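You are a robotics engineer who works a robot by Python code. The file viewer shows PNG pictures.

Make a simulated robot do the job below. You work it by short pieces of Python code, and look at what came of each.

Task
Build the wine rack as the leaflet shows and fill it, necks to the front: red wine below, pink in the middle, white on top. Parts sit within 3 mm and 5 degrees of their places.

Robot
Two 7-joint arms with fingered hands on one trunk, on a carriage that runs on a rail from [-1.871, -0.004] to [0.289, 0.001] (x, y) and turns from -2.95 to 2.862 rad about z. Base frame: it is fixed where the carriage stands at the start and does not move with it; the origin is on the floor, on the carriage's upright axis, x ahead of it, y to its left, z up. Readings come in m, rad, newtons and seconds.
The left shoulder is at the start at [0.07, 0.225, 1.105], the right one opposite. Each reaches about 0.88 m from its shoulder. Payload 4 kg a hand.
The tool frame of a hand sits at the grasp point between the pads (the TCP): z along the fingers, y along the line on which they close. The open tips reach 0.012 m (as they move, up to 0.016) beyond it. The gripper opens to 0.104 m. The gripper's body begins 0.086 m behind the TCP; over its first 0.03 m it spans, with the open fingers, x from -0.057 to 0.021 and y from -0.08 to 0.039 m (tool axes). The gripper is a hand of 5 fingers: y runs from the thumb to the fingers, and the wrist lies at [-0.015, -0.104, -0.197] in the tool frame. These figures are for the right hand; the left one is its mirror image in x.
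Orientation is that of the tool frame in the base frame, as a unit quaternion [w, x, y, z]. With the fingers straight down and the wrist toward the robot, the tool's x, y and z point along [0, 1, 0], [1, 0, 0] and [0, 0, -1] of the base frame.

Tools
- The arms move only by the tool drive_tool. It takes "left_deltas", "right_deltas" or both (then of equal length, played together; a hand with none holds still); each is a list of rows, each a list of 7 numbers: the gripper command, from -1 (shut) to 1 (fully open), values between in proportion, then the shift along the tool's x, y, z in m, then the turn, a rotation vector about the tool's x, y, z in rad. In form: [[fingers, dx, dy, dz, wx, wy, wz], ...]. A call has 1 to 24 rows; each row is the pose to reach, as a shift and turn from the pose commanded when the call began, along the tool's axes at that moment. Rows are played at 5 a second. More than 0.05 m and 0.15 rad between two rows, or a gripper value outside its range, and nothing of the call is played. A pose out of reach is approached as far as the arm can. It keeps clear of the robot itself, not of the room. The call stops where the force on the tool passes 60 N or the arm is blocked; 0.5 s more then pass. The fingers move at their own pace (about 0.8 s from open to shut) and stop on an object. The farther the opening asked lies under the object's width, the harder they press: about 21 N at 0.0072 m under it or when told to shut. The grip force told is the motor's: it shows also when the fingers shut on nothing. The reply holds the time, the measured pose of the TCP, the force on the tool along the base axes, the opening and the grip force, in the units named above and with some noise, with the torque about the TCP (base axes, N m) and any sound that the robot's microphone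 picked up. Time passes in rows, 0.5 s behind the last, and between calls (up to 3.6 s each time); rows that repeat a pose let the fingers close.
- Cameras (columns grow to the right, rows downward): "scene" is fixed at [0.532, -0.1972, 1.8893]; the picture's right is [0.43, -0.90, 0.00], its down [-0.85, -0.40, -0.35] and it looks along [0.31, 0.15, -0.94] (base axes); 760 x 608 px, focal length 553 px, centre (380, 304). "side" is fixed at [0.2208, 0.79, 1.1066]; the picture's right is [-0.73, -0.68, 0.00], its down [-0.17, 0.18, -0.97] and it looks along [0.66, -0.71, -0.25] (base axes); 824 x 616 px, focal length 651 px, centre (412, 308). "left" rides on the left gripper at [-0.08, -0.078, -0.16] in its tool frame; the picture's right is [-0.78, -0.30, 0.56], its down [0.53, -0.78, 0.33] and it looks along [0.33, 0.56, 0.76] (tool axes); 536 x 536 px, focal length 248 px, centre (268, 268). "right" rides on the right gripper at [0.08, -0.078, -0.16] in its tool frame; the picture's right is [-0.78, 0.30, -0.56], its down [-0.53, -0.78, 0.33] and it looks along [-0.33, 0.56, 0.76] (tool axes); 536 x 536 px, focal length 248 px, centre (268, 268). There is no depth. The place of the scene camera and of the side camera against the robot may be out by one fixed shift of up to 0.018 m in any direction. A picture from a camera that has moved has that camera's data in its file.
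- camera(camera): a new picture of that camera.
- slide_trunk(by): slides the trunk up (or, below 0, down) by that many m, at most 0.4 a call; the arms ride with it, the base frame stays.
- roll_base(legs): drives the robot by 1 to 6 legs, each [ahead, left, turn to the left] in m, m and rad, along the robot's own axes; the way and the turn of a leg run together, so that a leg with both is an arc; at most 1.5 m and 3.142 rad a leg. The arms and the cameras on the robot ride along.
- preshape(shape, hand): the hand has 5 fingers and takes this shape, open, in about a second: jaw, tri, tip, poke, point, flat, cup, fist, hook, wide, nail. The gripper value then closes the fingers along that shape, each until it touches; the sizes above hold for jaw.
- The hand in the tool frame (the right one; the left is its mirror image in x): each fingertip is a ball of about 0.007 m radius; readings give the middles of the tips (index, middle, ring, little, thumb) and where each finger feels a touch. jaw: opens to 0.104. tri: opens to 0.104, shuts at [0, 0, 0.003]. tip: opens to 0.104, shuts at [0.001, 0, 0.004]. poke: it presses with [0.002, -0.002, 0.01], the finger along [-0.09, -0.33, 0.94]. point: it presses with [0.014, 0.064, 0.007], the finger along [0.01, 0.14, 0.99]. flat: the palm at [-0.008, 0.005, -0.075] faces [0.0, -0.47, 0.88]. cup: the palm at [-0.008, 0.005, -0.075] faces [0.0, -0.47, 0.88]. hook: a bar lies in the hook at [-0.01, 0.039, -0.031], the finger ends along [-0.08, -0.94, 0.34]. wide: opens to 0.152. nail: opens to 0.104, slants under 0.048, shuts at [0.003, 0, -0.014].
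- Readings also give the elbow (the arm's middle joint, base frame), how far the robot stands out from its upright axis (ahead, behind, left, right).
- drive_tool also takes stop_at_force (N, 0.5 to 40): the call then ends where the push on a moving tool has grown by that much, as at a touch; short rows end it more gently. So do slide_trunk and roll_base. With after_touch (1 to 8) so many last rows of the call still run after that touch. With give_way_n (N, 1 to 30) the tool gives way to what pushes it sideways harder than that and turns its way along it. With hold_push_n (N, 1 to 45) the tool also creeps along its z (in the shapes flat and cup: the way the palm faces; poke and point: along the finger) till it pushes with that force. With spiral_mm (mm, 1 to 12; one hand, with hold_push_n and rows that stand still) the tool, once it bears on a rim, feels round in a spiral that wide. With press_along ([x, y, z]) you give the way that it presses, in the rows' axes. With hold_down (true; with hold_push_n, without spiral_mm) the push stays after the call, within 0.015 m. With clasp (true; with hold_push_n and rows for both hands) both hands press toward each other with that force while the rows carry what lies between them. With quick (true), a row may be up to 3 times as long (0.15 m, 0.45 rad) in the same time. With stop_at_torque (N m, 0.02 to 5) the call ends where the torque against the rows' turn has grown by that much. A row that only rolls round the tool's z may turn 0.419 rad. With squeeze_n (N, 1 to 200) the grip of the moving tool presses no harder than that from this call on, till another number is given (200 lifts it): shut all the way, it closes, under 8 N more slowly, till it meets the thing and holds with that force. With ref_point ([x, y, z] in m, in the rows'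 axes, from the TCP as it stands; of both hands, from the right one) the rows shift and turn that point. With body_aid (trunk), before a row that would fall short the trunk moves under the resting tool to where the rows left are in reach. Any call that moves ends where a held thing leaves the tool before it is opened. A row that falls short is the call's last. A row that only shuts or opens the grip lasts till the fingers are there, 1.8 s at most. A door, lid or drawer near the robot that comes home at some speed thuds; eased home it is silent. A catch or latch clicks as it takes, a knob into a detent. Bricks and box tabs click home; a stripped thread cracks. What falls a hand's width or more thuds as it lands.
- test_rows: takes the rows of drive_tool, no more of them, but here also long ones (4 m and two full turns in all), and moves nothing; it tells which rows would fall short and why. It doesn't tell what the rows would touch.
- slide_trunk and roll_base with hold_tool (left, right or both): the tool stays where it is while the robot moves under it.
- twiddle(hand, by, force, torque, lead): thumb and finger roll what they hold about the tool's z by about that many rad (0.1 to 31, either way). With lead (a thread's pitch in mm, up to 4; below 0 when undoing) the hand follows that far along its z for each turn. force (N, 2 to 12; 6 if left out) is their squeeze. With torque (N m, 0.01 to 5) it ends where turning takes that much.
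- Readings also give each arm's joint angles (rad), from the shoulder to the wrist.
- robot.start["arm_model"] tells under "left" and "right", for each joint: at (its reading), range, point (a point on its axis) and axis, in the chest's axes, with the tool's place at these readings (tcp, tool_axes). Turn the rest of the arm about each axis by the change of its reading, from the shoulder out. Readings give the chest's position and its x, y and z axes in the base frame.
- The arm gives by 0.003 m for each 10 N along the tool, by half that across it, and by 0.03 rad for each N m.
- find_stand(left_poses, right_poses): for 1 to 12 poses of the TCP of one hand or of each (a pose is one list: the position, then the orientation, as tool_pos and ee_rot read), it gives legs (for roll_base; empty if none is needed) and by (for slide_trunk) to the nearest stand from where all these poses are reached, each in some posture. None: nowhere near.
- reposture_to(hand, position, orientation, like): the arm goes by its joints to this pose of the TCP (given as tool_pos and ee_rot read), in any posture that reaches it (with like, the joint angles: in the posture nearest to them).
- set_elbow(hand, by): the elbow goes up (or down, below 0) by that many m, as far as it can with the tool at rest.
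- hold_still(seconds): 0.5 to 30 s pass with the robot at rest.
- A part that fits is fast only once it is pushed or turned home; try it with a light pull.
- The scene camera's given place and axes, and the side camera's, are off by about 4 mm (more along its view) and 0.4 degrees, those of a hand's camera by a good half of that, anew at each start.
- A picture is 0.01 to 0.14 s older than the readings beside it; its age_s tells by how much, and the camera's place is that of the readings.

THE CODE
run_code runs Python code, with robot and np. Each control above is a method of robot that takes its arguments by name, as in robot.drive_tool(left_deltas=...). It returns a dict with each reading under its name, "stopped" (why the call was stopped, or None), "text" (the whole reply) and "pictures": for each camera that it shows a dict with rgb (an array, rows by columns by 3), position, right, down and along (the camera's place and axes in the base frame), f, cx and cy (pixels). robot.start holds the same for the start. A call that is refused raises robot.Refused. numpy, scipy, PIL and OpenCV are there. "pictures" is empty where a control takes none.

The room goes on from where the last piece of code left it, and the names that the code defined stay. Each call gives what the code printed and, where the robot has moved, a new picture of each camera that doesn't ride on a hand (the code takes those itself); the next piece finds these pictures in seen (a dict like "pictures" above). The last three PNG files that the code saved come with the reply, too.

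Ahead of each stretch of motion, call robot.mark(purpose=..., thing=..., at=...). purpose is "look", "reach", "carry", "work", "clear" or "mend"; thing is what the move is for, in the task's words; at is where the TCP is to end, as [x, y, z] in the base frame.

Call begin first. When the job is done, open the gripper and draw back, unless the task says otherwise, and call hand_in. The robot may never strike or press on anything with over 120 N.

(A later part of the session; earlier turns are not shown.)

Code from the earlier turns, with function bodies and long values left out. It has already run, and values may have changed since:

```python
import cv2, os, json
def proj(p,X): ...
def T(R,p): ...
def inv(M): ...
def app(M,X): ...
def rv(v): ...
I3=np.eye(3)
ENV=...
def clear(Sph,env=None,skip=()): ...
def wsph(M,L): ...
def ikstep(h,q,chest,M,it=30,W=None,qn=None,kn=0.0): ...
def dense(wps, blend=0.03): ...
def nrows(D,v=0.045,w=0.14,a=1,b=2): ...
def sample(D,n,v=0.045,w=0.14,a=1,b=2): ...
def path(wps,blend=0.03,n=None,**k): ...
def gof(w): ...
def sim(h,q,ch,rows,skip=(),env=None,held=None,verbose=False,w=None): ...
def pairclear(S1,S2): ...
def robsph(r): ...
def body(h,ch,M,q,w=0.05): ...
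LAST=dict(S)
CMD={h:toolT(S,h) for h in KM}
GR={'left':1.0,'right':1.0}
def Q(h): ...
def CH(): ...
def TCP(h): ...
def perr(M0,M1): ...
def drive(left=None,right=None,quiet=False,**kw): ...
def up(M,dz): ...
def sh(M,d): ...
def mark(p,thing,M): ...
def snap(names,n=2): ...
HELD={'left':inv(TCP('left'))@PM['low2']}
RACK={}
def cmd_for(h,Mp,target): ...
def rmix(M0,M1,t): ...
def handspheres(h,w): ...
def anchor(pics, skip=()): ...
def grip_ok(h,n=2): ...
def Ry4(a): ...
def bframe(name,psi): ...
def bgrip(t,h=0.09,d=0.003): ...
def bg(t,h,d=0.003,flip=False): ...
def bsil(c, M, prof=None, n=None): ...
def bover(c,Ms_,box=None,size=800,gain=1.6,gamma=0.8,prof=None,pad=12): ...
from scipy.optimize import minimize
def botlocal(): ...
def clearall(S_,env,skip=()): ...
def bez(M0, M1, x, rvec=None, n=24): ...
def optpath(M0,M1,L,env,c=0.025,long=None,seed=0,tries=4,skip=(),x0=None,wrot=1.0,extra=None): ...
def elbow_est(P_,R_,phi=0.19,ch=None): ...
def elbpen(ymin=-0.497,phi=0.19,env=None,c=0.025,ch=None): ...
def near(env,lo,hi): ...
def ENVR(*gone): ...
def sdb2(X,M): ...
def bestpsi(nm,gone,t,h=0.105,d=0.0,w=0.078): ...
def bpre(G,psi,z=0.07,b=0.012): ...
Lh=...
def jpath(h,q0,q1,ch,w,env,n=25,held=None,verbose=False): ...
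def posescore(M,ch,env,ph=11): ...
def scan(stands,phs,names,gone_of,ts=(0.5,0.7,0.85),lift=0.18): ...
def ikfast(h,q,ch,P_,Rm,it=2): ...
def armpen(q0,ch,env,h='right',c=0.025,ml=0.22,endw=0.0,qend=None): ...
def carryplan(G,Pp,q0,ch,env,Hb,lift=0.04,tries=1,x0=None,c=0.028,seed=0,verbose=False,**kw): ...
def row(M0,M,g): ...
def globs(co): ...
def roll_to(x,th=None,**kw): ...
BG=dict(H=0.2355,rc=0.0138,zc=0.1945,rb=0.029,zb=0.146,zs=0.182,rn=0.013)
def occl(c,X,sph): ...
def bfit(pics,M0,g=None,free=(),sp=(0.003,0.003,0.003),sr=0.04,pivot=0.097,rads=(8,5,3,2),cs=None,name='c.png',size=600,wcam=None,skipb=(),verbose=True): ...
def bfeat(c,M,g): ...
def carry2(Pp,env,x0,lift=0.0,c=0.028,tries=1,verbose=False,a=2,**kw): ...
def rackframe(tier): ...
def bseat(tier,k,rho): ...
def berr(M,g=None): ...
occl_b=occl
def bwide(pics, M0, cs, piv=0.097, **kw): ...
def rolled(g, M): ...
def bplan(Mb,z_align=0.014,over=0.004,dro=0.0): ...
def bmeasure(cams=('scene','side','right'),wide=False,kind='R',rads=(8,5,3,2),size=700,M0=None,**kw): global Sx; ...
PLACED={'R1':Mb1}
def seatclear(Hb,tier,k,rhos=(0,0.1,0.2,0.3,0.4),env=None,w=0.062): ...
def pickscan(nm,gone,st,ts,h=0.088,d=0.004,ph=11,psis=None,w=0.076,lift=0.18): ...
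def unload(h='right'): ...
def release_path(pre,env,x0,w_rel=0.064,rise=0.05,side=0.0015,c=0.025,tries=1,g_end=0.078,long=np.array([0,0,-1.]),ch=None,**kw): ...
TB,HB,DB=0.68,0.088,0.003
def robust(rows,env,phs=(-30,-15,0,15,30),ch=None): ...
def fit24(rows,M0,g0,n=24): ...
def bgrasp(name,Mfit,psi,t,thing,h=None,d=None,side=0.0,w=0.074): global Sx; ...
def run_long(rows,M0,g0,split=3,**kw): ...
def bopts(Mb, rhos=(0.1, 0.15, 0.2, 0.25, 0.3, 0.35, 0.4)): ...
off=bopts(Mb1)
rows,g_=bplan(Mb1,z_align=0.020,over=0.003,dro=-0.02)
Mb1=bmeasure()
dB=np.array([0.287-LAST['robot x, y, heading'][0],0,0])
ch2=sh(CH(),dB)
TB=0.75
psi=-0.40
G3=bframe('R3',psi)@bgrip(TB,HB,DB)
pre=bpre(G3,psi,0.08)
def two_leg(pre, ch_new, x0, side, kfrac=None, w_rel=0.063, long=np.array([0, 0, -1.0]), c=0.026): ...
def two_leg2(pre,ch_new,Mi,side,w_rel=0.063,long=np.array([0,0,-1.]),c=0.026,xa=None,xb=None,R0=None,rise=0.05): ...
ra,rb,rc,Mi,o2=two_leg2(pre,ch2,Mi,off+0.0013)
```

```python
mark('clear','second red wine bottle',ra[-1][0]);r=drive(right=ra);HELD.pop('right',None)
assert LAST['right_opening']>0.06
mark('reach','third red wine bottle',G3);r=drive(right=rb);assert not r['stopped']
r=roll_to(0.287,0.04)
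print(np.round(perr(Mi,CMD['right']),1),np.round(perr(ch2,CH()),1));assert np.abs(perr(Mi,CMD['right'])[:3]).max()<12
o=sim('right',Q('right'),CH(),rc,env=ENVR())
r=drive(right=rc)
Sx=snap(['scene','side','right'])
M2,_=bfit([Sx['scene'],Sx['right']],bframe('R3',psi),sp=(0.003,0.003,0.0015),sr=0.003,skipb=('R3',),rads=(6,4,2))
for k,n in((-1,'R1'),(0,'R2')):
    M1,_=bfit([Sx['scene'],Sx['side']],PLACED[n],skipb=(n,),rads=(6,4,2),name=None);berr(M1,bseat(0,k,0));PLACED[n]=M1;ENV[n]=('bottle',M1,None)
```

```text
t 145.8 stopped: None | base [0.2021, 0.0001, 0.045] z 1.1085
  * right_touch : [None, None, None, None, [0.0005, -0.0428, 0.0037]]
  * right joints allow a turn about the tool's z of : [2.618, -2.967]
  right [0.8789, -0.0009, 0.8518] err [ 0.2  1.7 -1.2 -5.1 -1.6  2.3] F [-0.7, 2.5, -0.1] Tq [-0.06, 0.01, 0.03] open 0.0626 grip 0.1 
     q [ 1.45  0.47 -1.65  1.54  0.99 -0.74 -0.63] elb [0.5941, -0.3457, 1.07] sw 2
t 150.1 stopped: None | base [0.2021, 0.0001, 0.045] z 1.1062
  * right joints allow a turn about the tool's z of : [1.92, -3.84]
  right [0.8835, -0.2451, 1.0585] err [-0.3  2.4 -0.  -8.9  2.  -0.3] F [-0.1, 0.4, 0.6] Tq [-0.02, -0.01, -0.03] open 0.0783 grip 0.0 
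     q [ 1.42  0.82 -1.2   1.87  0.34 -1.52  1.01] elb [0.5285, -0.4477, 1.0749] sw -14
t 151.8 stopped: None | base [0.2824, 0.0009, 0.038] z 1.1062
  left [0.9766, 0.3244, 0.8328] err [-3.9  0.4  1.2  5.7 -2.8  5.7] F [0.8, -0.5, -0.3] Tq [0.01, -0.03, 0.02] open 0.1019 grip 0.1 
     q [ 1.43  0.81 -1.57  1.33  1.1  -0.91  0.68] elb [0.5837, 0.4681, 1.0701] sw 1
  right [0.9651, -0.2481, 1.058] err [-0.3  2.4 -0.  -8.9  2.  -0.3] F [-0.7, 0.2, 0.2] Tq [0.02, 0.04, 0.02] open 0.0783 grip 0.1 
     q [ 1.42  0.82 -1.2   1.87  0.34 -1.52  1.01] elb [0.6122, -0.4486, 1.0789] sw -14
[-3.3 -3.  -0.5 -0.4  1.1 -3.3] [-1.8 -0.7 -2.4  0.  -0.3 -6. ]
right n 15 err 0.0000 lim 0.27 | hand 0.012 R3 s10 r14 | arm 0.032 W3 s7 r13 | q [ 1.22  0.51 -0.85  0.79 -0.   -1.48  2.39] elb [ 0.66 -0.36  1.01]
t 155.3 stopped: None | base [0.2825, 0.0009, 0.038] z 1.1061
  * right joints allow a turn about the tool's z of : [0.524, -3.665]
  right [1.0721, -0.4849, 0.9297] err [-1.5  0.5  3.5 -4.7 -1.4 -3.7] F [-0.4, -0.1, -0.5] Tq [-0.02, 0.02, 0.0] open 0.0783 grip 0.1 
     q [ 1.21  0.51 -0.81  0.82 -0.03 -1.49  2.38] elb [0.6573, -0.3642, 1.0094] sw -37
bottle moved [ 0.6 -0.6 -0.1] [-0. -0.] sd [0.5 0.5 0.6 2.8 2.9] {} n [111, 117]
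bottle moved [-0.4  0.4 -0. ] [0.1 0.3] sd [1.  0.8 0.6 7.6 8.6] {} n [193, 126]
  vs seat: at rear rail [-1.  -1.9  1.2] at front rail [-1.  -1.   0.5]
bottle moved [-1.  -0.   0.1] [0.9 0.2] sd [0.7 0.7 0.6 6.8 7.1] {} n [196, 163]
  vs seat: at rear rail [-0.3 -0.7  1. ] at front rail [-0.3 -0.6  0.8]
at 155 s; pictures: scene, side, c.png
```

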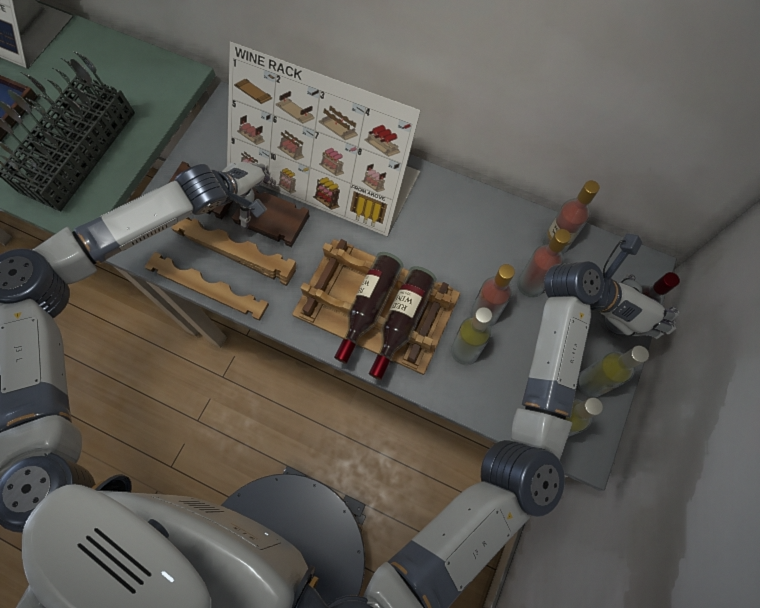

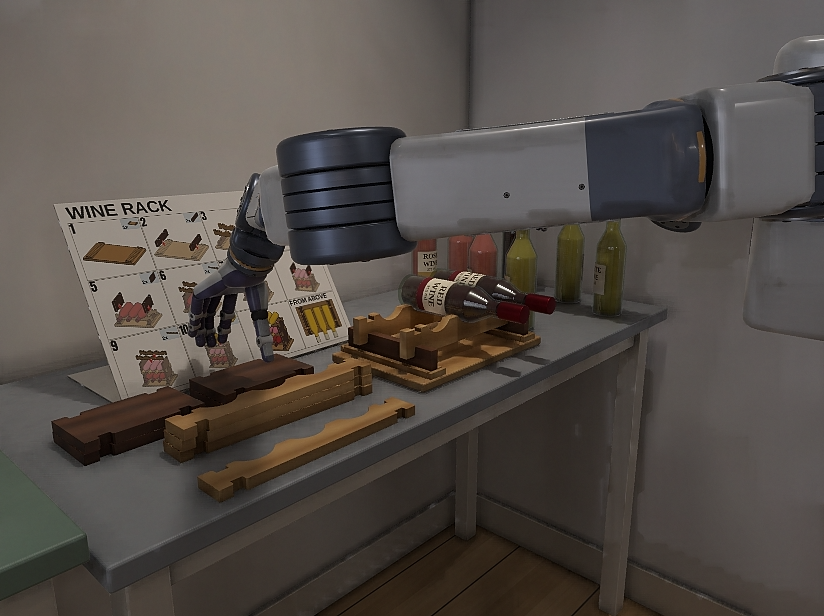

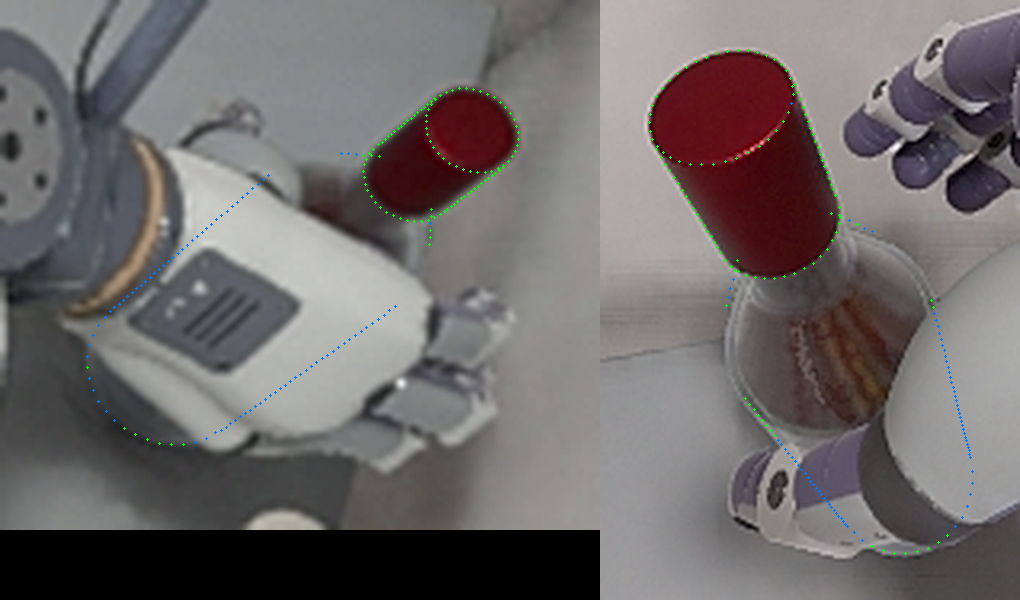

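```python
r=bgrasp('R3',M2,psi,TB,'third red wine bottle',h=0.086,d=0.002,side=-0.001)
SAG=T(I3,[0,0,0.09])@T(rv(np.radians([2.,-7.,0])),[0,0,0.001])@T(I3,[0,0,-0.09])
goal=bseat(0,1,0.26);Pp=up(goal,0.038)@inv(HELD['right']@SAG)
rc,oc=carry2(Pp,ENVR(),[-0.05,-0.02,0.18,0.05,-0.06,0.3,0,0,0,0.03,-0.02],lift=0.04,verbose=True);print(len(rc));robust(rc,ENVR())
o=sim('right',Q('right'),CH(),rc[4:],env=ENVR(),held=wsph(HELD['right']@SAG,botlocal()),w=0.052)
print('pair',min(pairclear(a[1],body('left',CH(),TCP('left'),Q('left'),0.104)) for a in oc))
```

```text
right n 5 err 0.0000 lim 0.47 | hand 0.017 W2 s58 r1 | arm 0.029 W3 s7 r1 | q [ 1.18  0.39 -0.84  0.51 -0.07 -1.25  2.49] elb [ 0.66 -0.33  1.  ]
t 159.3 stopped: None | base [0.2826, 0.0009, 0.038] z 1.1057
  * left_mean force : [0.25, 0.04, -0.37]
  * right_mean force : [0.7, -1.13, -0.07]
  * right_touch : [[0.0044, 0.0299, 0.0021], [-0.0106, 0.0308, 0.0037], [-0.0267, 0.0281, 0.0018], None, [-0.0007, -0.028, 0.0024]]
  * right joints allow a turn about the tool's z of : [0.175, -3.316]
  right [1.085, -0.4904, 0.8441] err [ -0.5  -0.5   2.3 -13.2  -1.4  -4.3] F [1.4, -1.0, -0.4] Tq [-0.06, 0.05, 0.04] open 0.0499 grip 20.5 
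     q [ 1.18  0.4  -0.86  0.53 -0.06 -1.27  2.5 ] elb [0.6629, -0.3322, 0.9941] sw -35
off [ 0.5 -0.8 -0.1 -9.9 -0.4 -1.7] grip ok True
bottle moved [ 0.6  0.5 -0.9] [0.3 0.3] sd [0.8 0.8 0.2 6.6 7. ] {} n [124, 133]
opt cost 1.854 minclear 0.020 [ 0.015 -0.068  0.259  0.038  0.056  0.209 -0.005  0.002 -0.013  0.083  0.014]
0 [ 1.0855 -0.4898  0.8566] [ 1.19  0.42 -0.85  0.56 -0.05 -1.29  2.47] [ 0.6634 -0.3356  1.0001] 0.000 (0.023026164227950674, 'W2', 58) (0.035960910693964704, 'W3', 7)
1 [ 1.0841 -0.4863  0.886 ] [ 1.2   0.45 -0.85  0.66 -0.04 -1.36  2.41] [ 0.6602 -0.3473  1.0045] 0.000 (0.021984776313988152, 'W2', 58) (0.032504600260341215, 'W3', 7)
2 [ 1.0783 -0.4718  0.9143] [ 1.19  0.51 -0.89  0.84 -0.05 -1.44  2.3 ] [ 0.6518 -0.3647  1.003 ] 0.000 (0.029313475077885308, 'W2', 58) (0.0330404827927456, 'W3', 7)
3 [ 1.0726 -0.4566  0.9394] [ 1.19  0.56 -0.92  0.98 -0.06 -1.5   2.18] [ 0.6454 -0.3784  1.0052] 0.000 (0.027336628062841407, 'P1', 64) (0.036980036435289645, 'W3', 7)
4 [ 1.0668 -0.4394  0.961 ] [ 1.19  0.6  -0.96  1.1  -0.06 -1.53  2.07] [ 0.6398 -0.3904  1.0087] 0.000 (0.030974275298198385, 'P1', 64) (0.04312042586871062, 'W3', 7)
5 [ 1.0609 -0.4215  0.9816] [ 1.21  0.64 -1.    1.21 -0.06 -1.54  1.96] [ 0.6351 -0.4008  1.0143] 0.000 (0.040481170128921336, 'W1', 64) (0.048737268773691195, 'W1', 9)
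6 [ 1.055  -0.4018  0.9987] [ 1.22  0.67 -1.03  1.31 -0.05 -1.55  1.85] [ 0.6308 -0.4099  1.0199] 0.000 (0.04103650042434625, 'W1', 64) (0.05351478205729367, 'W1', 9)
7 [ 1.0491 -0.3817  1.0148] [ 1.24  0.7  -1.06  1.4  -0.03 -1.54  1.73] [ 0.6274 -0.4176  1.0266] 0.000 (0.04752080515564009, 'W1', 64) (0.061707775746265, 'W1', 9)
8 [ 1.043  -0.3599  1.0274] [ 1.26  0.72 -1.09  1.48 -0.01 -1.52  1.63] [ 0.6242 -0.4242  1.0328] 0.000 (0.044080719008818034, 'P2', 73) (0.07049192934101578, 'W1', 9)
9 [ 1.0368 -0.3377  1.039 ] [ 1.28  0.74 -1.11  1.56  0.02 -1.5   1.52] [ 0.6219 -0.4295  1.0396] 0.000 (0.040930429926956086, 'P2', 72) (0.08096553680259264, 'W1', 9)
10 [ 1.0304 -0.3142  1.0473] [ 1.31  0.76 -1.14  1.62  0.05 -1.46  1.42] [ 0.6199 -0.4337  1.0456] 0.000 (0.038533465317248675, 'P2', 71) (0.08832877193069273, 'wallR', 4)
11 [ 1.0239 -0.2904  1.0545] [ 1.33  0.77 -1.16  1.68  0.09 -1.42  1.31] [ 0.6189 -0.4366  1.0519] 0.000 (0.03712073248770059, 'P2', 70) (0.0853780183688407, 'wallR', 4)
12 [ 1.0171 -0.2657  1.0584] [ 1.35  0.78 -1.18  1.73  0.13 -1.38  1.21] [ 0.6184 -0.4386  1.0574] 0.000 (0.03374129695531691, 'P2', 69) (0.08344049421980933, 'wallR', 4)
13 [ 1.0101 -0.2406  1.0612] [ 1.38  0.78 -1.2   1.77  0.18 -1.34  1.11] [ 0.6188 -0.4392  1.0632] 0.000 (0.02829307560628943, 'P2', 80) (0.08277245813930596, 'wallR', 4)
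14 [ 1.0027 -0.2151  1.0608] [ 1.4   0.78 -1.22  1.8   0.23 -1.29  1.01] [ 0.6199 -0.4389  1.068 ] 0.000 (0.030248759449752874, 'P2', 80) (0.08311536669802073, 'wallR', 4)
15 [ 0.9952 -0.1893  1.0592] [ 1.42  0.77 -1.25  1.83  0.29 -1.24  0.91] [ 0.622  -0.4372  1.0732] 0.000 (0.02988881505823709, 'P1', 70) (0.08480899070510202, 'wallR', 4)
16 [ 0.9872 -0.1633  1.0543] [ 1.44  0.76 -1.28  1.85  0.34 -1.18  0.8 ] [ 0.6247 -0.4344  1.0776] 0.000 (0.026612120900871516, 'P1', 69) (0.0875851379934874, 'wallR', 4)
17 [ 0.9789 -0.1374  1.0483] [ 1.46  0.75 -1.31  1.86  0.4  -1.13  0.7 ] [ 0.6286 -0.4301  1.0822] 0.000 (0.030185296813731298, 'P1', 82) (0.0918611941575261, 'wallR', 4)
18 [ 0.9701 -0.1115  1.0392] [ 1.48  0.73 -1.34  1.87  0.46 -1.08  0.59] [ 0.6331 -0.4246  1.0862] 0.000 (0.03831489267934387, 'P1', 82) (0.09737825224776071, 'wallR', 4)
19 [ 0.9609 -0.0859  1.0287] [ 1.5   0.7  -1.38  1.87  0.52 -1.04  0.48] [ 0.6386 -0.4174  1.0904] 0.000 (0.05711263197802593, 'P1', 82) (0.10459954701530567, 'wallR', 4)
20 [ 0.9511 -0.0608  1.0153] [ 1.52  0.67 -1.42  1.87  0.58 -0.99  0.37] [ 0.6447 -0.4087  1.094 ] 0.000 (0.08143081364591406, 'P1', 82) (0.10485734945594759, 'W3', 4)
21 [ 0.9409 -0.0362  1.0002] [ 1.54  0.64 -1.46  1.86  0.63 -0.96  0.26] [ 0.6515 -0.398   1.0977] 0.000 (0.08912893087767762, 'R2', 75) (0.10292308866902937, 'W3', 4)
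22 [ 0.93   -0.0125  0.9825] [ 1.55  0.59 -1.51  1.85  0.68 -0.93  0.15] [ 0.6588 -0.3855  1.1008] 0.000 (0.0700454903287627, 'R2', 75) (0.10160761800513111, 'W3', 4)
23 [0.9184 0.0102 0.9628] [ 1.56  0.55 -1.57  1.84  0.73 -0.9   0.04] [ 0.6665 -0.3708  1.1034] 0.000 (0.052016941052203405, 'R2', 75) (0.10157127405721313, 'W3', 4)
24 [0.9062 0.0319 0.9409] [ 1.57  0.49 -1.62  1.82  0.76 -0.88 -0.06] [ 0.6742 -0.3538  1.1052] 0.000 (0.0362954897473169, 'R2', 75) (0.10335491237979284, 'W3', 4)
25 [0.8931 0.0519 0.9164] [ 1.58  0.43 -1.68  1.81  0.79 -0.88 -0.15] [ 0.6816 -0.3345  1.1056] 0.000 (0.02417609780302091, 'R2', 75) (0.10728236663856296, 'W3', 4)
26 [0.884  0.0647 0.8993] [ 1.58  0.39 -1.71  1.79  0.8  -0.88 -0.22] [ 0.6863 -0.3202  1.1053] 0.000 (0.020442349042795797, 'R2', 75) (0.11165863265469551, 'W3', 4)
27 [0.8795 0.0711 0.8907] [ 1.58  0.36 -1.73  1.78  0.81 -0.88 -0.25] [ 0.6885 -0.3125  1.1051] 0.000 (0.020399128376920667, 'R2', 75) (0.11454973184931923, 'W3', 4)
right n 28 err 0.0000 lim 0.46 | hand 0.020 R2 s75 r27 | arm 0.033 W3 s7 r1 | q [ 1.58  0.36 -1.73  1.78  0.81 -0.88 -0.25] elb [ 0.69 -0.31  1.11]
28
robust ['-30: 0.031 W3 r1', '-15: 0.029 W3 r1', '0: 0.031 W3 r0', '15: 0.034 W3 r0', '30: 0.040 W3 r0']
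right n 24 err 0.0000 lim 0.46 | hand 0.020 P2 s80 r9 | arm 0.043 W3 s7 r0 | q [ 1.58  0.36 -1.73  1.78  0.81 -0.88 -0.25] elb [ 0.69 -0.31  1.1 ]
pair 0.09808722425186334
at 159 s; pictures: scene, side, c.png
```

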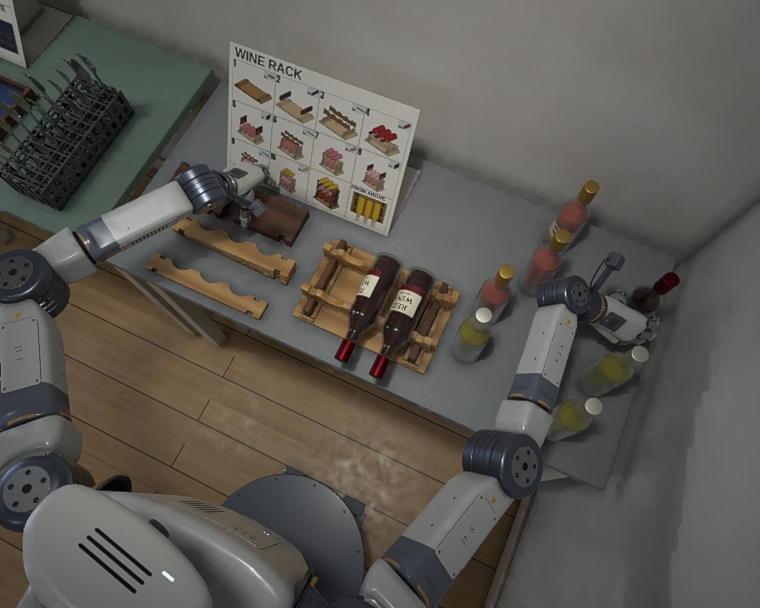

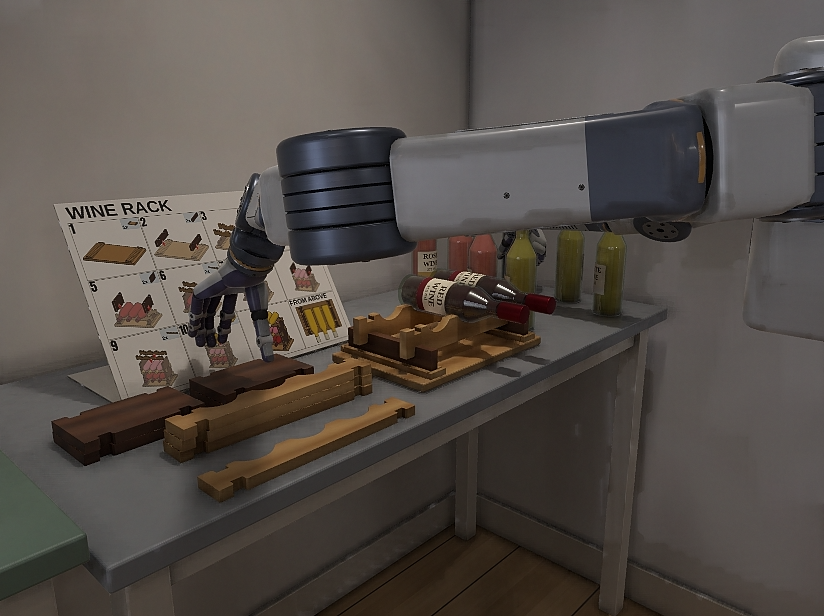

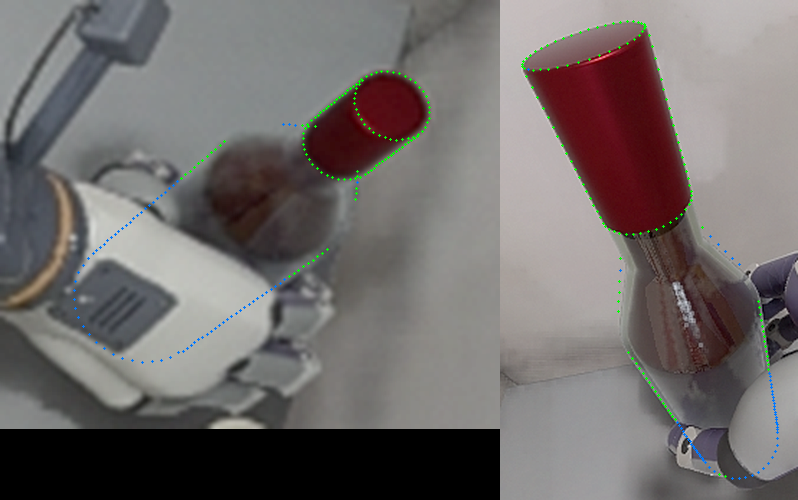

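```python
def resamp(rows,M0,g0,a,b,v=0.047,w=0.148):
    D=dense([(M0,g0)]+rows,0);return sample(D,nrows(D,v,w,a,b),v,w,a,b)
def run_long(rows,split=6,**kw):
    M0,g0=CMD['right'],GR['right'];r2=fit24(rows,M0,g0)
    if r2 is not None and (np.linalg.norm(r2[0][0][:3,3]-M0[:3,3])<0.03): return drive(right=r2,**kw)
    while True:
        p1=resamp(rows[:split],M0,g0,2,1);p2=resamp(rows[split:],*rows[split-1],1,2)
        if len(p2)<=24: break
        split+=1
    print('split',len(p1),len(p2));r=drive(right=p1,**kw)
    if r['stopped'] or (g0<-0.9 and not grip_ok('right')): return r
    return drive(right=p2,**kw)
mark('carry','third red wine bottle',goal@inv(HELD['right']@SAG));r=run_long(rc)
HELD['right']=HELD['right']@SAG
Mb1=bmeasure(wide=True);off=bopts(Mb1)
```

```text
split 7 23
t 161.9 stopped: None | base [0.2826, 0.0009, 0.038] z 1.1085
  * right_touch : [[0.005, 0.0294, 0.0028], [-0.0114, 0.031, 0.0046], [-0.0264, 0.0273, 0.0021], None, [-0.0013, -0.0296, 0.0022]]
  * right joints allow a turn about the tool's z of : [1.396, -1.745]
  right [1.0606, -0.4218, 0.9848] err [-0.3 -0.3  3.2 -7.1  5.3 -6.5] F [-0.2, -0.4, -6.9] Tq [-0.01, -0.03, 0.01] open 0.049 grip 21.0 
     q [ 1.21  0.64 -1.01  1.22 -0.05 -1.56  1.96] elb [0.6366, -0.4037, 1.0158] sw -25
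t 167.1 stopped: None | base [0.2826, 0.0009, 0.038] z 1.1064
  * right_touch : [[0.0056, 0.0301, 0.0023], [-0.0099, 0.0309, 0.0048], [-0.0259, 0.027, 0.0019], None, [-0.0003, -0.028, 0.0017]]
  * right joints allow a turn about the tool's z of : [2.618, -2.269]
  right [0.8799, 0.0725, 0.889] err [  0.4   1.4  -1.7 -10.2   5.5  -1.5] F [-0.7, 0.2, -5.7] Tq [-0.01, -0.04, 0.01] open 0.0481 grip 21.4 
     q [ 1.58  0.35 -1.74  1.78  0.82 -0.88 -0.25] elb [0.6911, -0.3081, 1.1056] sw 7
pic shifts [[0.0, 0.0, -0.1], [0.1, -0.2, 0.3], [0.5, 0.9, -1.1]]
coarse 2.54 [0. 8.] -0.003
bottle moved [1.  1.4 1.2] [-0.4 -1.2] sd [0.6 0.6 0.5 6.2 5.7] {} n [46, 105, 105]
  change [ 0.9  1.4 -1.9 -0.4  6.8  0. ]
  vs seat: at rear rail [ 1.9  2.4 43.4] at front rail [ 2.5 -1.2 32.7]
dro -0.25 rho 0.02 | shut f 12.9 th 0.9 rest 37.9 | open f 12.7 th -0.9
dro -0.20 rho 0.07 | shut f 11.6 th 1.9 rest 41.3 | open f 11.2 th 0.1
dro -0.15 rho 0.12 | shut f 9.9 th 2.9 rest 44.6 | open f 9.3 th 1.2
dro -0.10 rho 0.17 | shut f 8.3 th 4.1 rest 48.1 | open f 7.6 th 2.5
dro -0.05 rho 0.22 | shut f 6.8 th 5.5 rest 51.5 | open f 5.9 th 3.4
dro -0.00 rho 0.27 | shut f 5.4 th 6.9 rest 51.0 | open f 4.4 th 4.3
dro 0.05 rho 0.32 | shut f 3.9 th 7.9 rest 49.4 | open f 2.7 th 4.8
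dro 0.10 rho 0.37 | shut f 2.0 th 9.0 rest 47.8 | open f 0.7 th 5.5
dro 0.15 rho 0.42 | shut f 0.3 th 9.6 rest 46.0 | open f -1.1 th 6.3
dro 0.20 rho 0.47 | shut f -1.3 th 10.3 rest 44.1 | open f -2.7 th 7.3
dro 0.25 rho 0.52 | shut f -2.7 th 11.2 rest 42.1 | open f -3.8 th 8.4
at 167 s; pictures: scene, side, c.png
```

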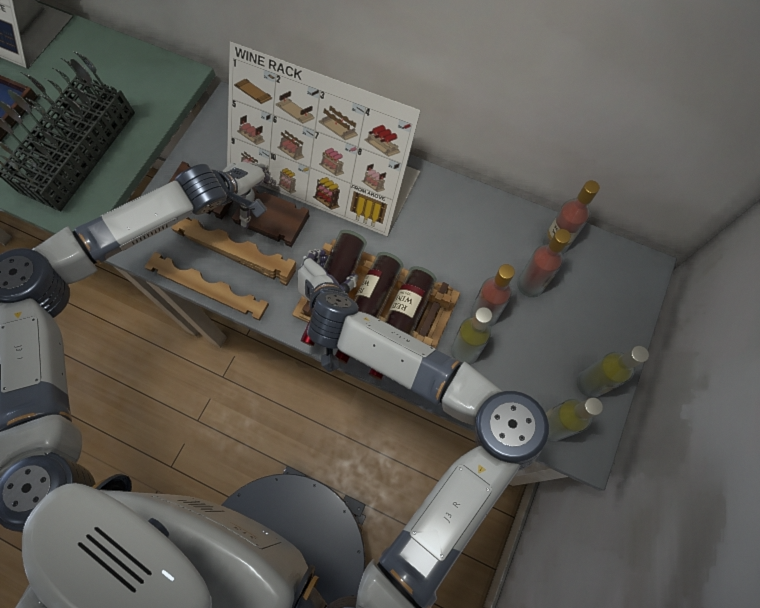

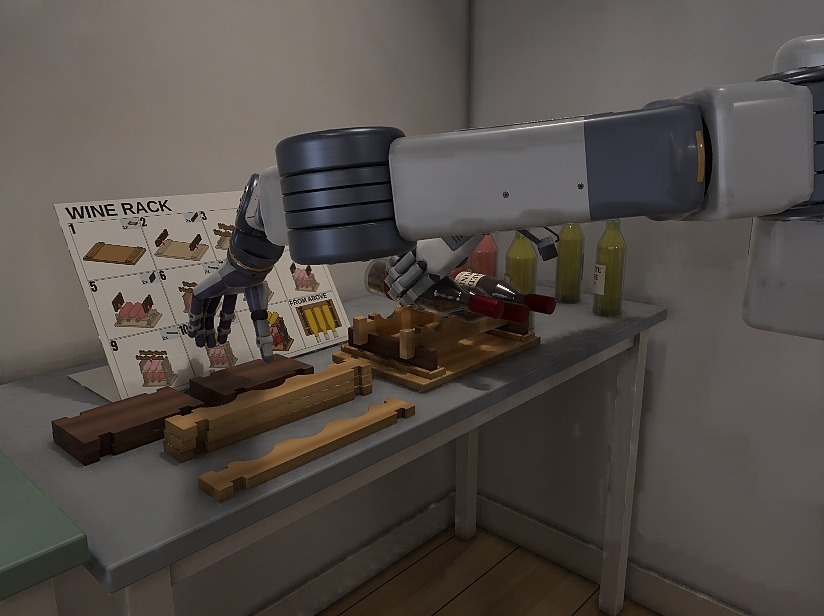

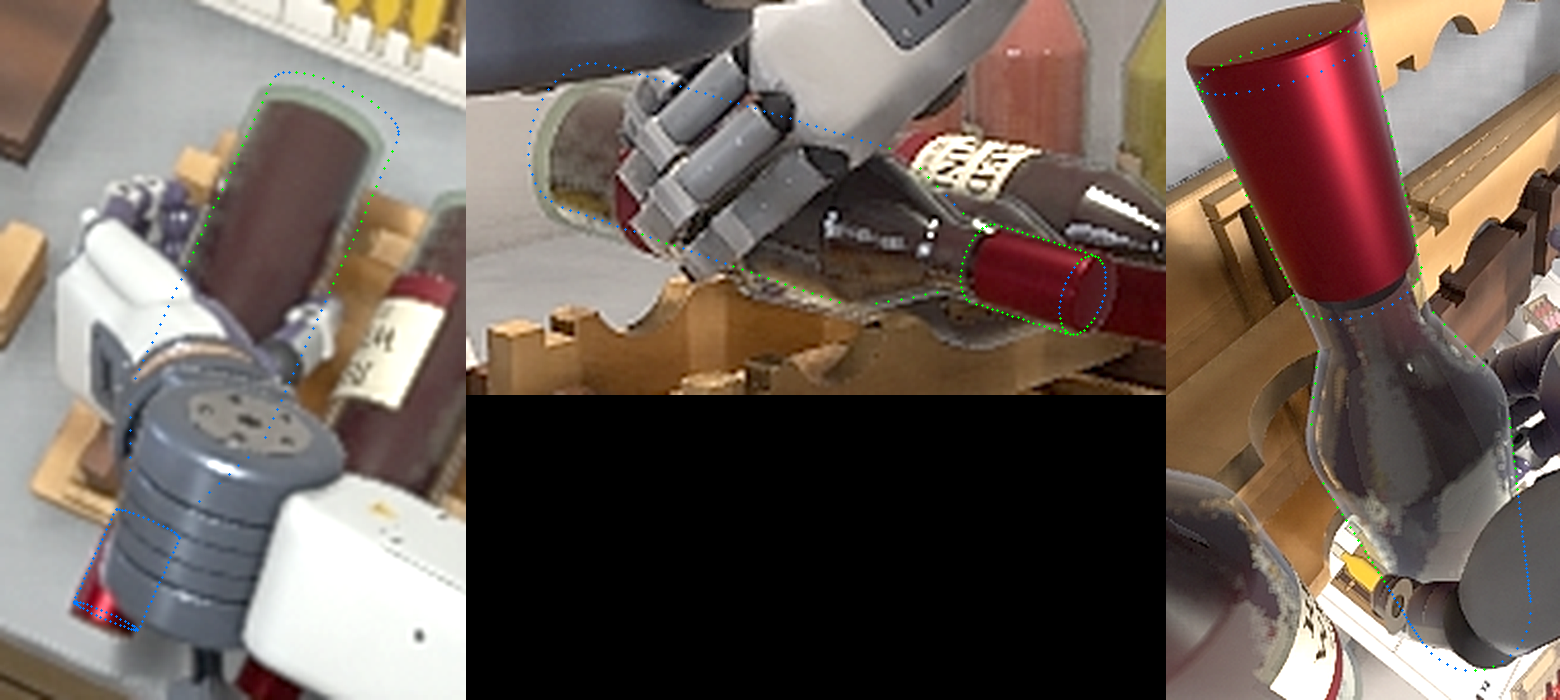

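```python
def capmask(p,kind):
    h=cv2.cvtColor(p['rgb'],cv2.COLOR_RGB2HSV).astype(int)
    if kind=='R': return ((h[...,0]>168)|(h[...,0]<4))&(h[...,1]>140)&(h[...,2]>25)
    if kind=='P': return (h[...,0]>17)&(h[...,0]<28)&(h[...,1]>110)&(h[...,2]>50)
    return (h[...,1]<45)&(h[...,2]>120)
def bwide(pics,M0,cs,piv=0.09,kind='R'):
    # coarse search on edges all round the cap, in every picture
    a=np.arange(24)*np.pi/12;Pc=np.array([[BG['rc']*np.cos(t),BG['rc']*np.sin(t),z] for t in a for z in(BG['zc'],BG['H'])])
    labs=[cv2.GaussianBlur(cv2.cvtColor(p['rgb'],cv2.COLOR_RGB2LAB).astype(np.float32)*np.array([0.6,1.3,1.3],np.float32),(0,0),1.5 if p['name'] in('left','right') else 0.7) for p in pics]
    vis=[1-occl_b(c,app(M0,Pc),robsph(p['state'])).mean() for p,c in zip(pics,cs)];best=[]
    def pose(x): return M0@T(I3,[x[3],x[4],piv+x[2]])@T(rv(np.array([x[0],x[1],0])),[0,0,0])@T(I3,[0,0,-piv])
    def score(x):
        M=pose(x);sc=0
        for c,lab,v in zip(cs,labs,vis):
            X=app(M,Pc)
            if ((X-c['position'])@np.array(c['along'])).min()<0.015: continue
            hull=cv2.convexHull(proj(c,X).astype(np.float32))[:,0];d=np.roll(hull,-1,0)-hull;L=np.linalg.norm(d,axis=1);s=np.r_[0,np.cumsum(L)];u=np.linspace(0,s[-1],60,endpoint=False);i=np.searchsorted(s,u,'right')-1
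            uv=hull[i]+d[i]*((u-s[i])/L[i])[:,None];nr=np.c_[-d[i,1],d[i,0]]/L[i,None];o=3 if c['name'] in('left','right') else 1.3
            f=lambda q:cv2.remap(lab,(q[None,:,0]-.5).astype(np.float32),(q[None,:,1]-.5).astype(np.float32),cv2.INTER_LINEAR)[0]
            sc+=np.tanh(np.linalg.norm(f(uv+nr*o)-f(uv-nr*o),axis=1)/25).mean()*(2 if c['name']=='right' else max(v,0.3))
        return sc-0.3*(x[0]**2+x[1]**2)-1500*(x[2]**2+x[3]**2+x[4]**2)
    for ax in np.radians(np.arange(-7,8,1.)):
        for ay in np.radians(np.arange(-16,14,1.)):
            for dz in(-0.004,-0.002,0,0.002,0.004): x=np.array([ax,ay,dz,0,0]);best.append((score(x),x))
    best.sort(key=lambda v:-v[0]);sc_=np.array([.01,.01,.001,.001,.001]);rs=[minimize(lambda y:-score(y*sc_),b[1]/sc_,method='Nelder-Mead',options=dict(xatol=.1,fatol=1e-3,initial_simplex=b[1]/sc_+np.r_[np.zeros((1,5)),np.eye(5)*1.5])) for b in best[:6]]
    s=min(rs,key=lambda r:r.fun);x=s.x*sc_;print('coarse',round(-s.fun,2),np.round(np.degrees(x[:2]),1),np.round(x[2:]*1000,1));return pose(x)
pics=[Sx[k] for k in('scene','side','right')];cs=anchor(pics)
M0=TCP('right')@inv(Pp)@up(goal,0.038)@inv(SAG);M1=bwide(pics,M0,cs);Mb1,_=bfit(pics,M1,cs=cs,rads=(5,3,2),size=700);berr(Mb1);HELD['right']=inv(TCP('right'))@Mb1;off=bopts(Mb1)
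```

```text
coarse 2.34 [ 1.3 -1. ] [3.1 2.1 0.8]
bottle moved [-0.9  0.   0.3] [0.1 0.4] sd [0.6 0.6 0.2 5.8 5.5] {} n [63, 125, 134]
  vs seat: at rear rail [-2.1  2.8 41.8] at front rail [-1.5 -1.1 31.8]
dro -0.25 rho 0.02 | shut f 16.0 th 0.6 rest 36.2 | open f 15.8 th -1.2
dro -0.20 rho 0.07 | shut f 14.4 th 1.6 rest 39.6 | open f 14.1 th -0.2
dro -0.15 rho 0.12 | shut f 12.9 th 2.7 rest 43.1 | open f 12.4 th 1.1
dro -0.10 rho 0.17 | shut f 11.5 th 4.0 rest 46.5 | open f 10.8 th 2.3
dro -0.05 rho 0.22 | shut f 9.9 th 5.4 rest 50.1 | open f 9.1 th 3.2
dro -0.00 rho 0.27 | shut f 8.2 th 6.8 rest 50.3 | open f 7.2 th 4.1
dro 0.05 rho 0.32 | shut f 6.5 th 7.8 rest 48.7 | open f 5.4 th 4.7
dro 0.10 rho 0.37 | shut f 4.9 th 8.8 rest 47.0 | open f 3.8 th 5.4
dro 0.15 rho 0.42 | shut f 3.4 th 9.5 rest 45.2 | open f 2.2 th 6.3
dro 0.20 rho 0.47 | shut f 1.4 th 10.3 rest 43.3 | open f 0.1 th 7.3
dro 0.25 rho 0.52 | shut f -0.5 th 11.3 rest 41.3 | open f -1.9 th 8.5
at 167 s; pictures: c.png
```

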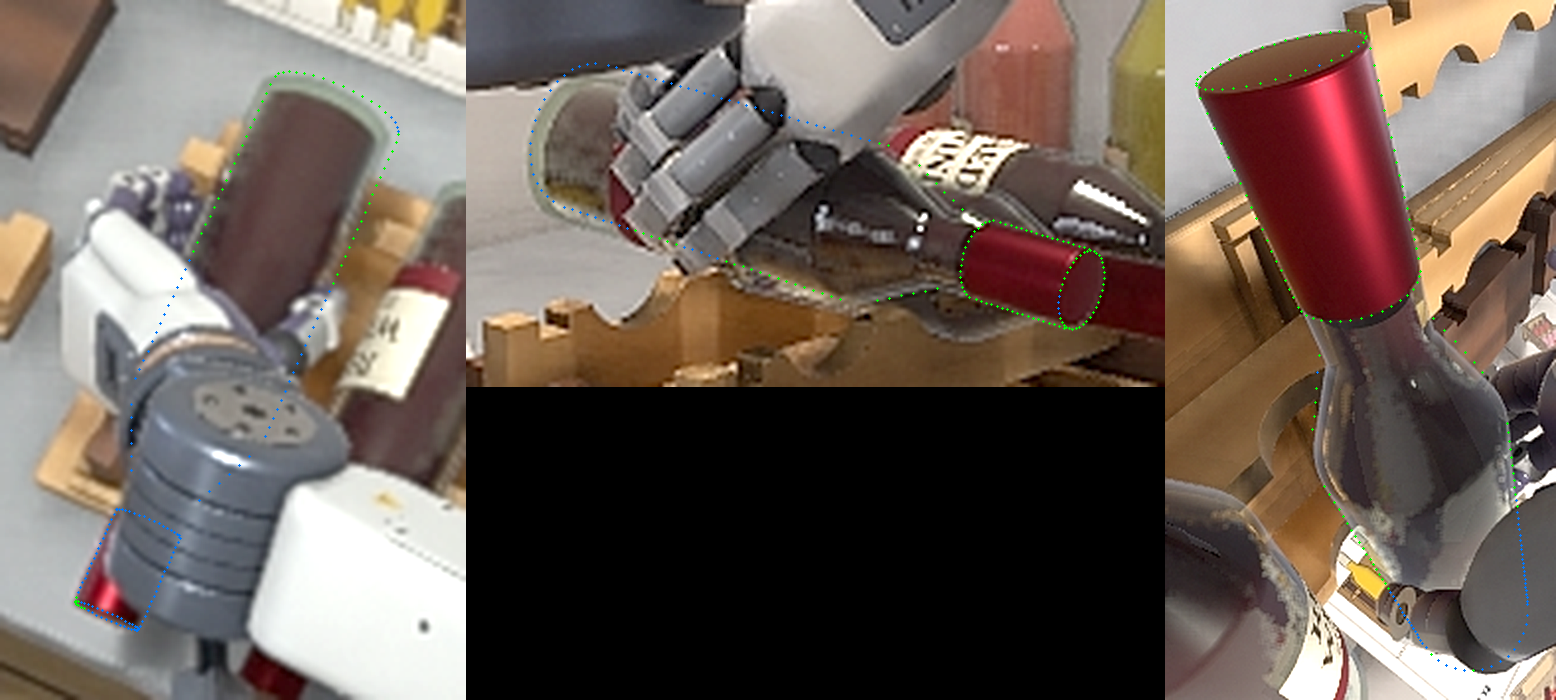

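```python
SAG=T(I3,[0,0,0.09])@T(rv(np.radians([1.5,-2.,0])),[0.001,0,0.003])@T(I3,[0,0,-0.09])
rows,g_=bplan(Mb1,z_align=0.020,over=0.0035,dro=0.0)
o=sim('right',Q('right'),CH(),rows,w=0.052)
mark('carry','third red wine bottle',g_@inv(HELD['right']))
r=drive(right=rows,stop_at_force=9)
Mb1=bmeasure()
```

```text
hand at seat (0.00047069269922258086, 'R2', 40) rows 8
right n 8 err 0.0000 lim 0.73 | hand 0.004 R2 s42 r7 | arm 0.111 W3 s4 r7 | q [ 1.53  0.33 -1.76  1.7   0.88 -0.85 -0.25] elb [ 0.69 -0.3   1.09]
t 169.7 stopped: stopped in row 8 (right hand): the force on the tool changed by as much as was asked; the commanded pose now lies on the row's line, as far along as the tool got | base [0.2825, 0.0009, 0.038] z 1.1069
  * right_touch : [[0.0061, 0.0299, 0.0022], [-0.0109, 0.031, 0.0052], [-0.0253, 0.0274, 0.0018], None, [-0.0009, -0.0279, 0.0021]]
  * right joints allow a turn about the tool's z of : [2.618, -2.269]
  * stopped in row 8 (right hand) : the force on the tool changed by as much as was asked; the commanded pose now lies on the row's line, as far along as the tool got
  right [0.8807, 0.0714, 0.8559] err [0. 0. 0. 0. 0. 0.] F [-0.4, -2.4, -4.4] Tq [0.01, -0.11, -0.05] open 0.0481 grip 20.5 
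     q [ 1.54  0.33 -1.76  1.7   0.88 -0.86 -0.25] elb [0.6925, -0.3026, 1.0955] sw 6
pic shifts [[0.0, 0.0, -0.0], [0.0, -0.2, 0.4], [0.7, 1.7, -2.2]]
bottle moved [ 0.2 -0.6 -1.4] [-0.5  1.5] sd [0.6 0.6 0.2 5.1 5.3] {} n [104, 126, 136]
  change [ 0.1 -0.7 -1.4 -0.5  1.5 -0. ]
  vs seat: at rear rail [0.5 0.8 4.3] at front rail [ 0.6 -0.4  1.4]
at 170 s; pictures: scene, side, c.png
```

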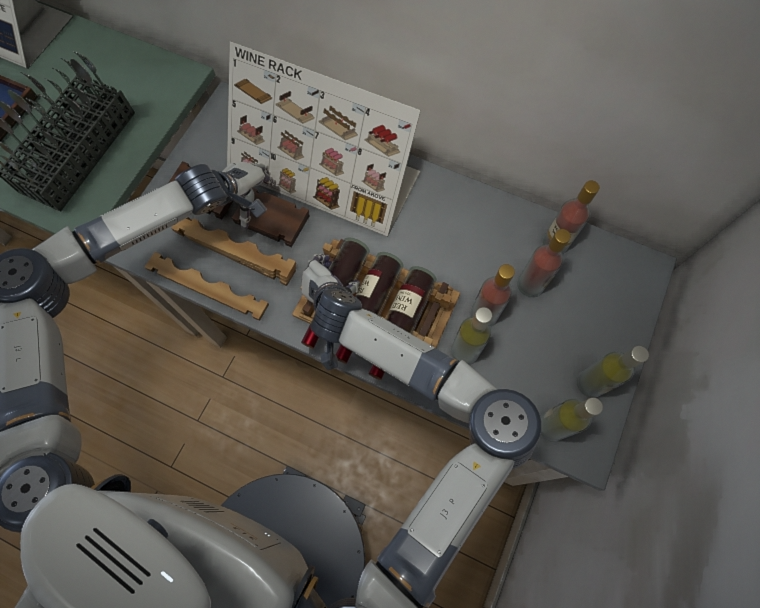

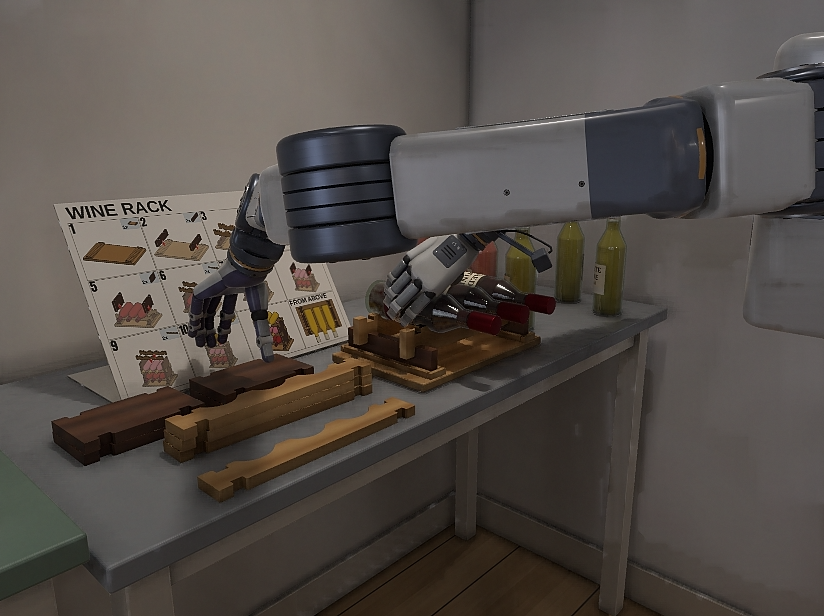

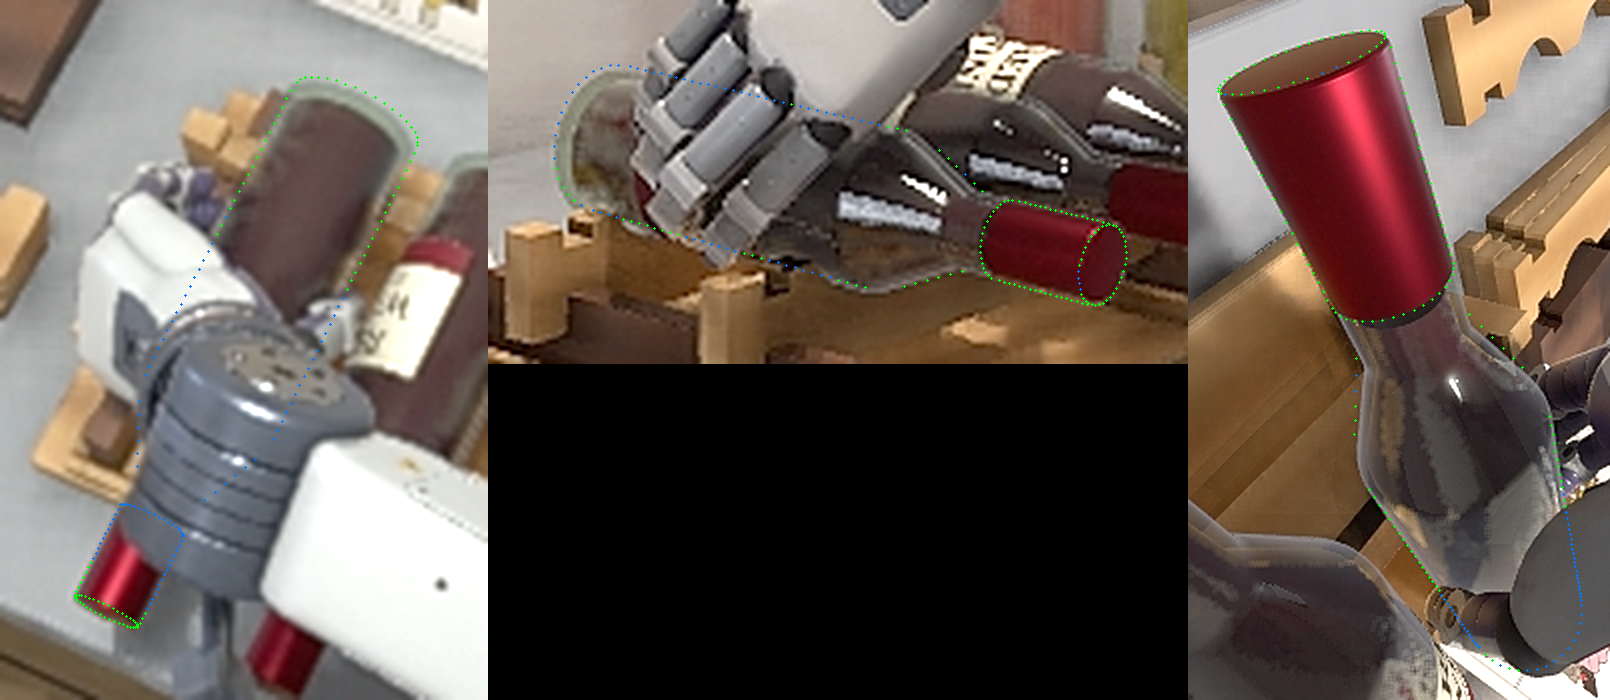

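```python
g=sh(rolled(goal,Mb1),np.array([-0.0003,-0.001,0]));C0=CMD['right']
Ma=cmd_for('right',Mb1,up(g,0.0005));Mc=cmd_for('right',Mb1,up(g,-0.003))
r=drive(right=[(Ma,-1),(Mc,-1)],stop_at_force=8)
Mb1=bmeasure()
```

```text
t 171.0 stopped: stopped in row 2 (right hand): the force on the tool changed by as much as was asked; the commanded pose now lies on the row's line, as far along as the tool got | base [0.2825, 0.0009, 0.038] z 1.1069
  * right_touch : [[0.0059, 0.0299, 0.0021], [-0.01, 0.0311, 0.0051], [-0.026, 0.0265, 0.0017], None, [-0.0008, -0.0295, 0.0021]]
  * right joints allow a turn about the tool's z of : [2.618, -2.269]
  * stopped in row 2 (right hand) : the force on the tool changed by as much as was asked; the commanded pose now lies on the row's line, as far along as the tool got
  right [0.8805, 0.0699, 0.8539] err [0. 0. 0. 0. 0. 0.] F [0.7, 0.5, -4.0] Tq [0.04, -0.17, -0.08] open 0.0481 grip 20.9 
     q [ 1.54  0.33 -1.75  1.69  0.92 -0.86 -0.26] elb [0.6919, -0.3009, 1.0955] sw 6
pic shifts [[0.0, 0.0, -0.0], [0.0, -0.2, 0.4], [-0.6, 2.0, -1.0]]
bottle moved [-1.7 -0.8  0.3] [-0.3  0.7] sd [0.7 0.6 0.2 5.3 6.3] {} n [106, 127, 133]
  change [-1.7 -0.8  0.3 -0.3  0.7  0. ]
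  vs seat: at rear rail [0.  0.2 3.2] at front rail [ 0.1 -0.4  1.4]
at 171 s; pictures: scene, side, c.png
```

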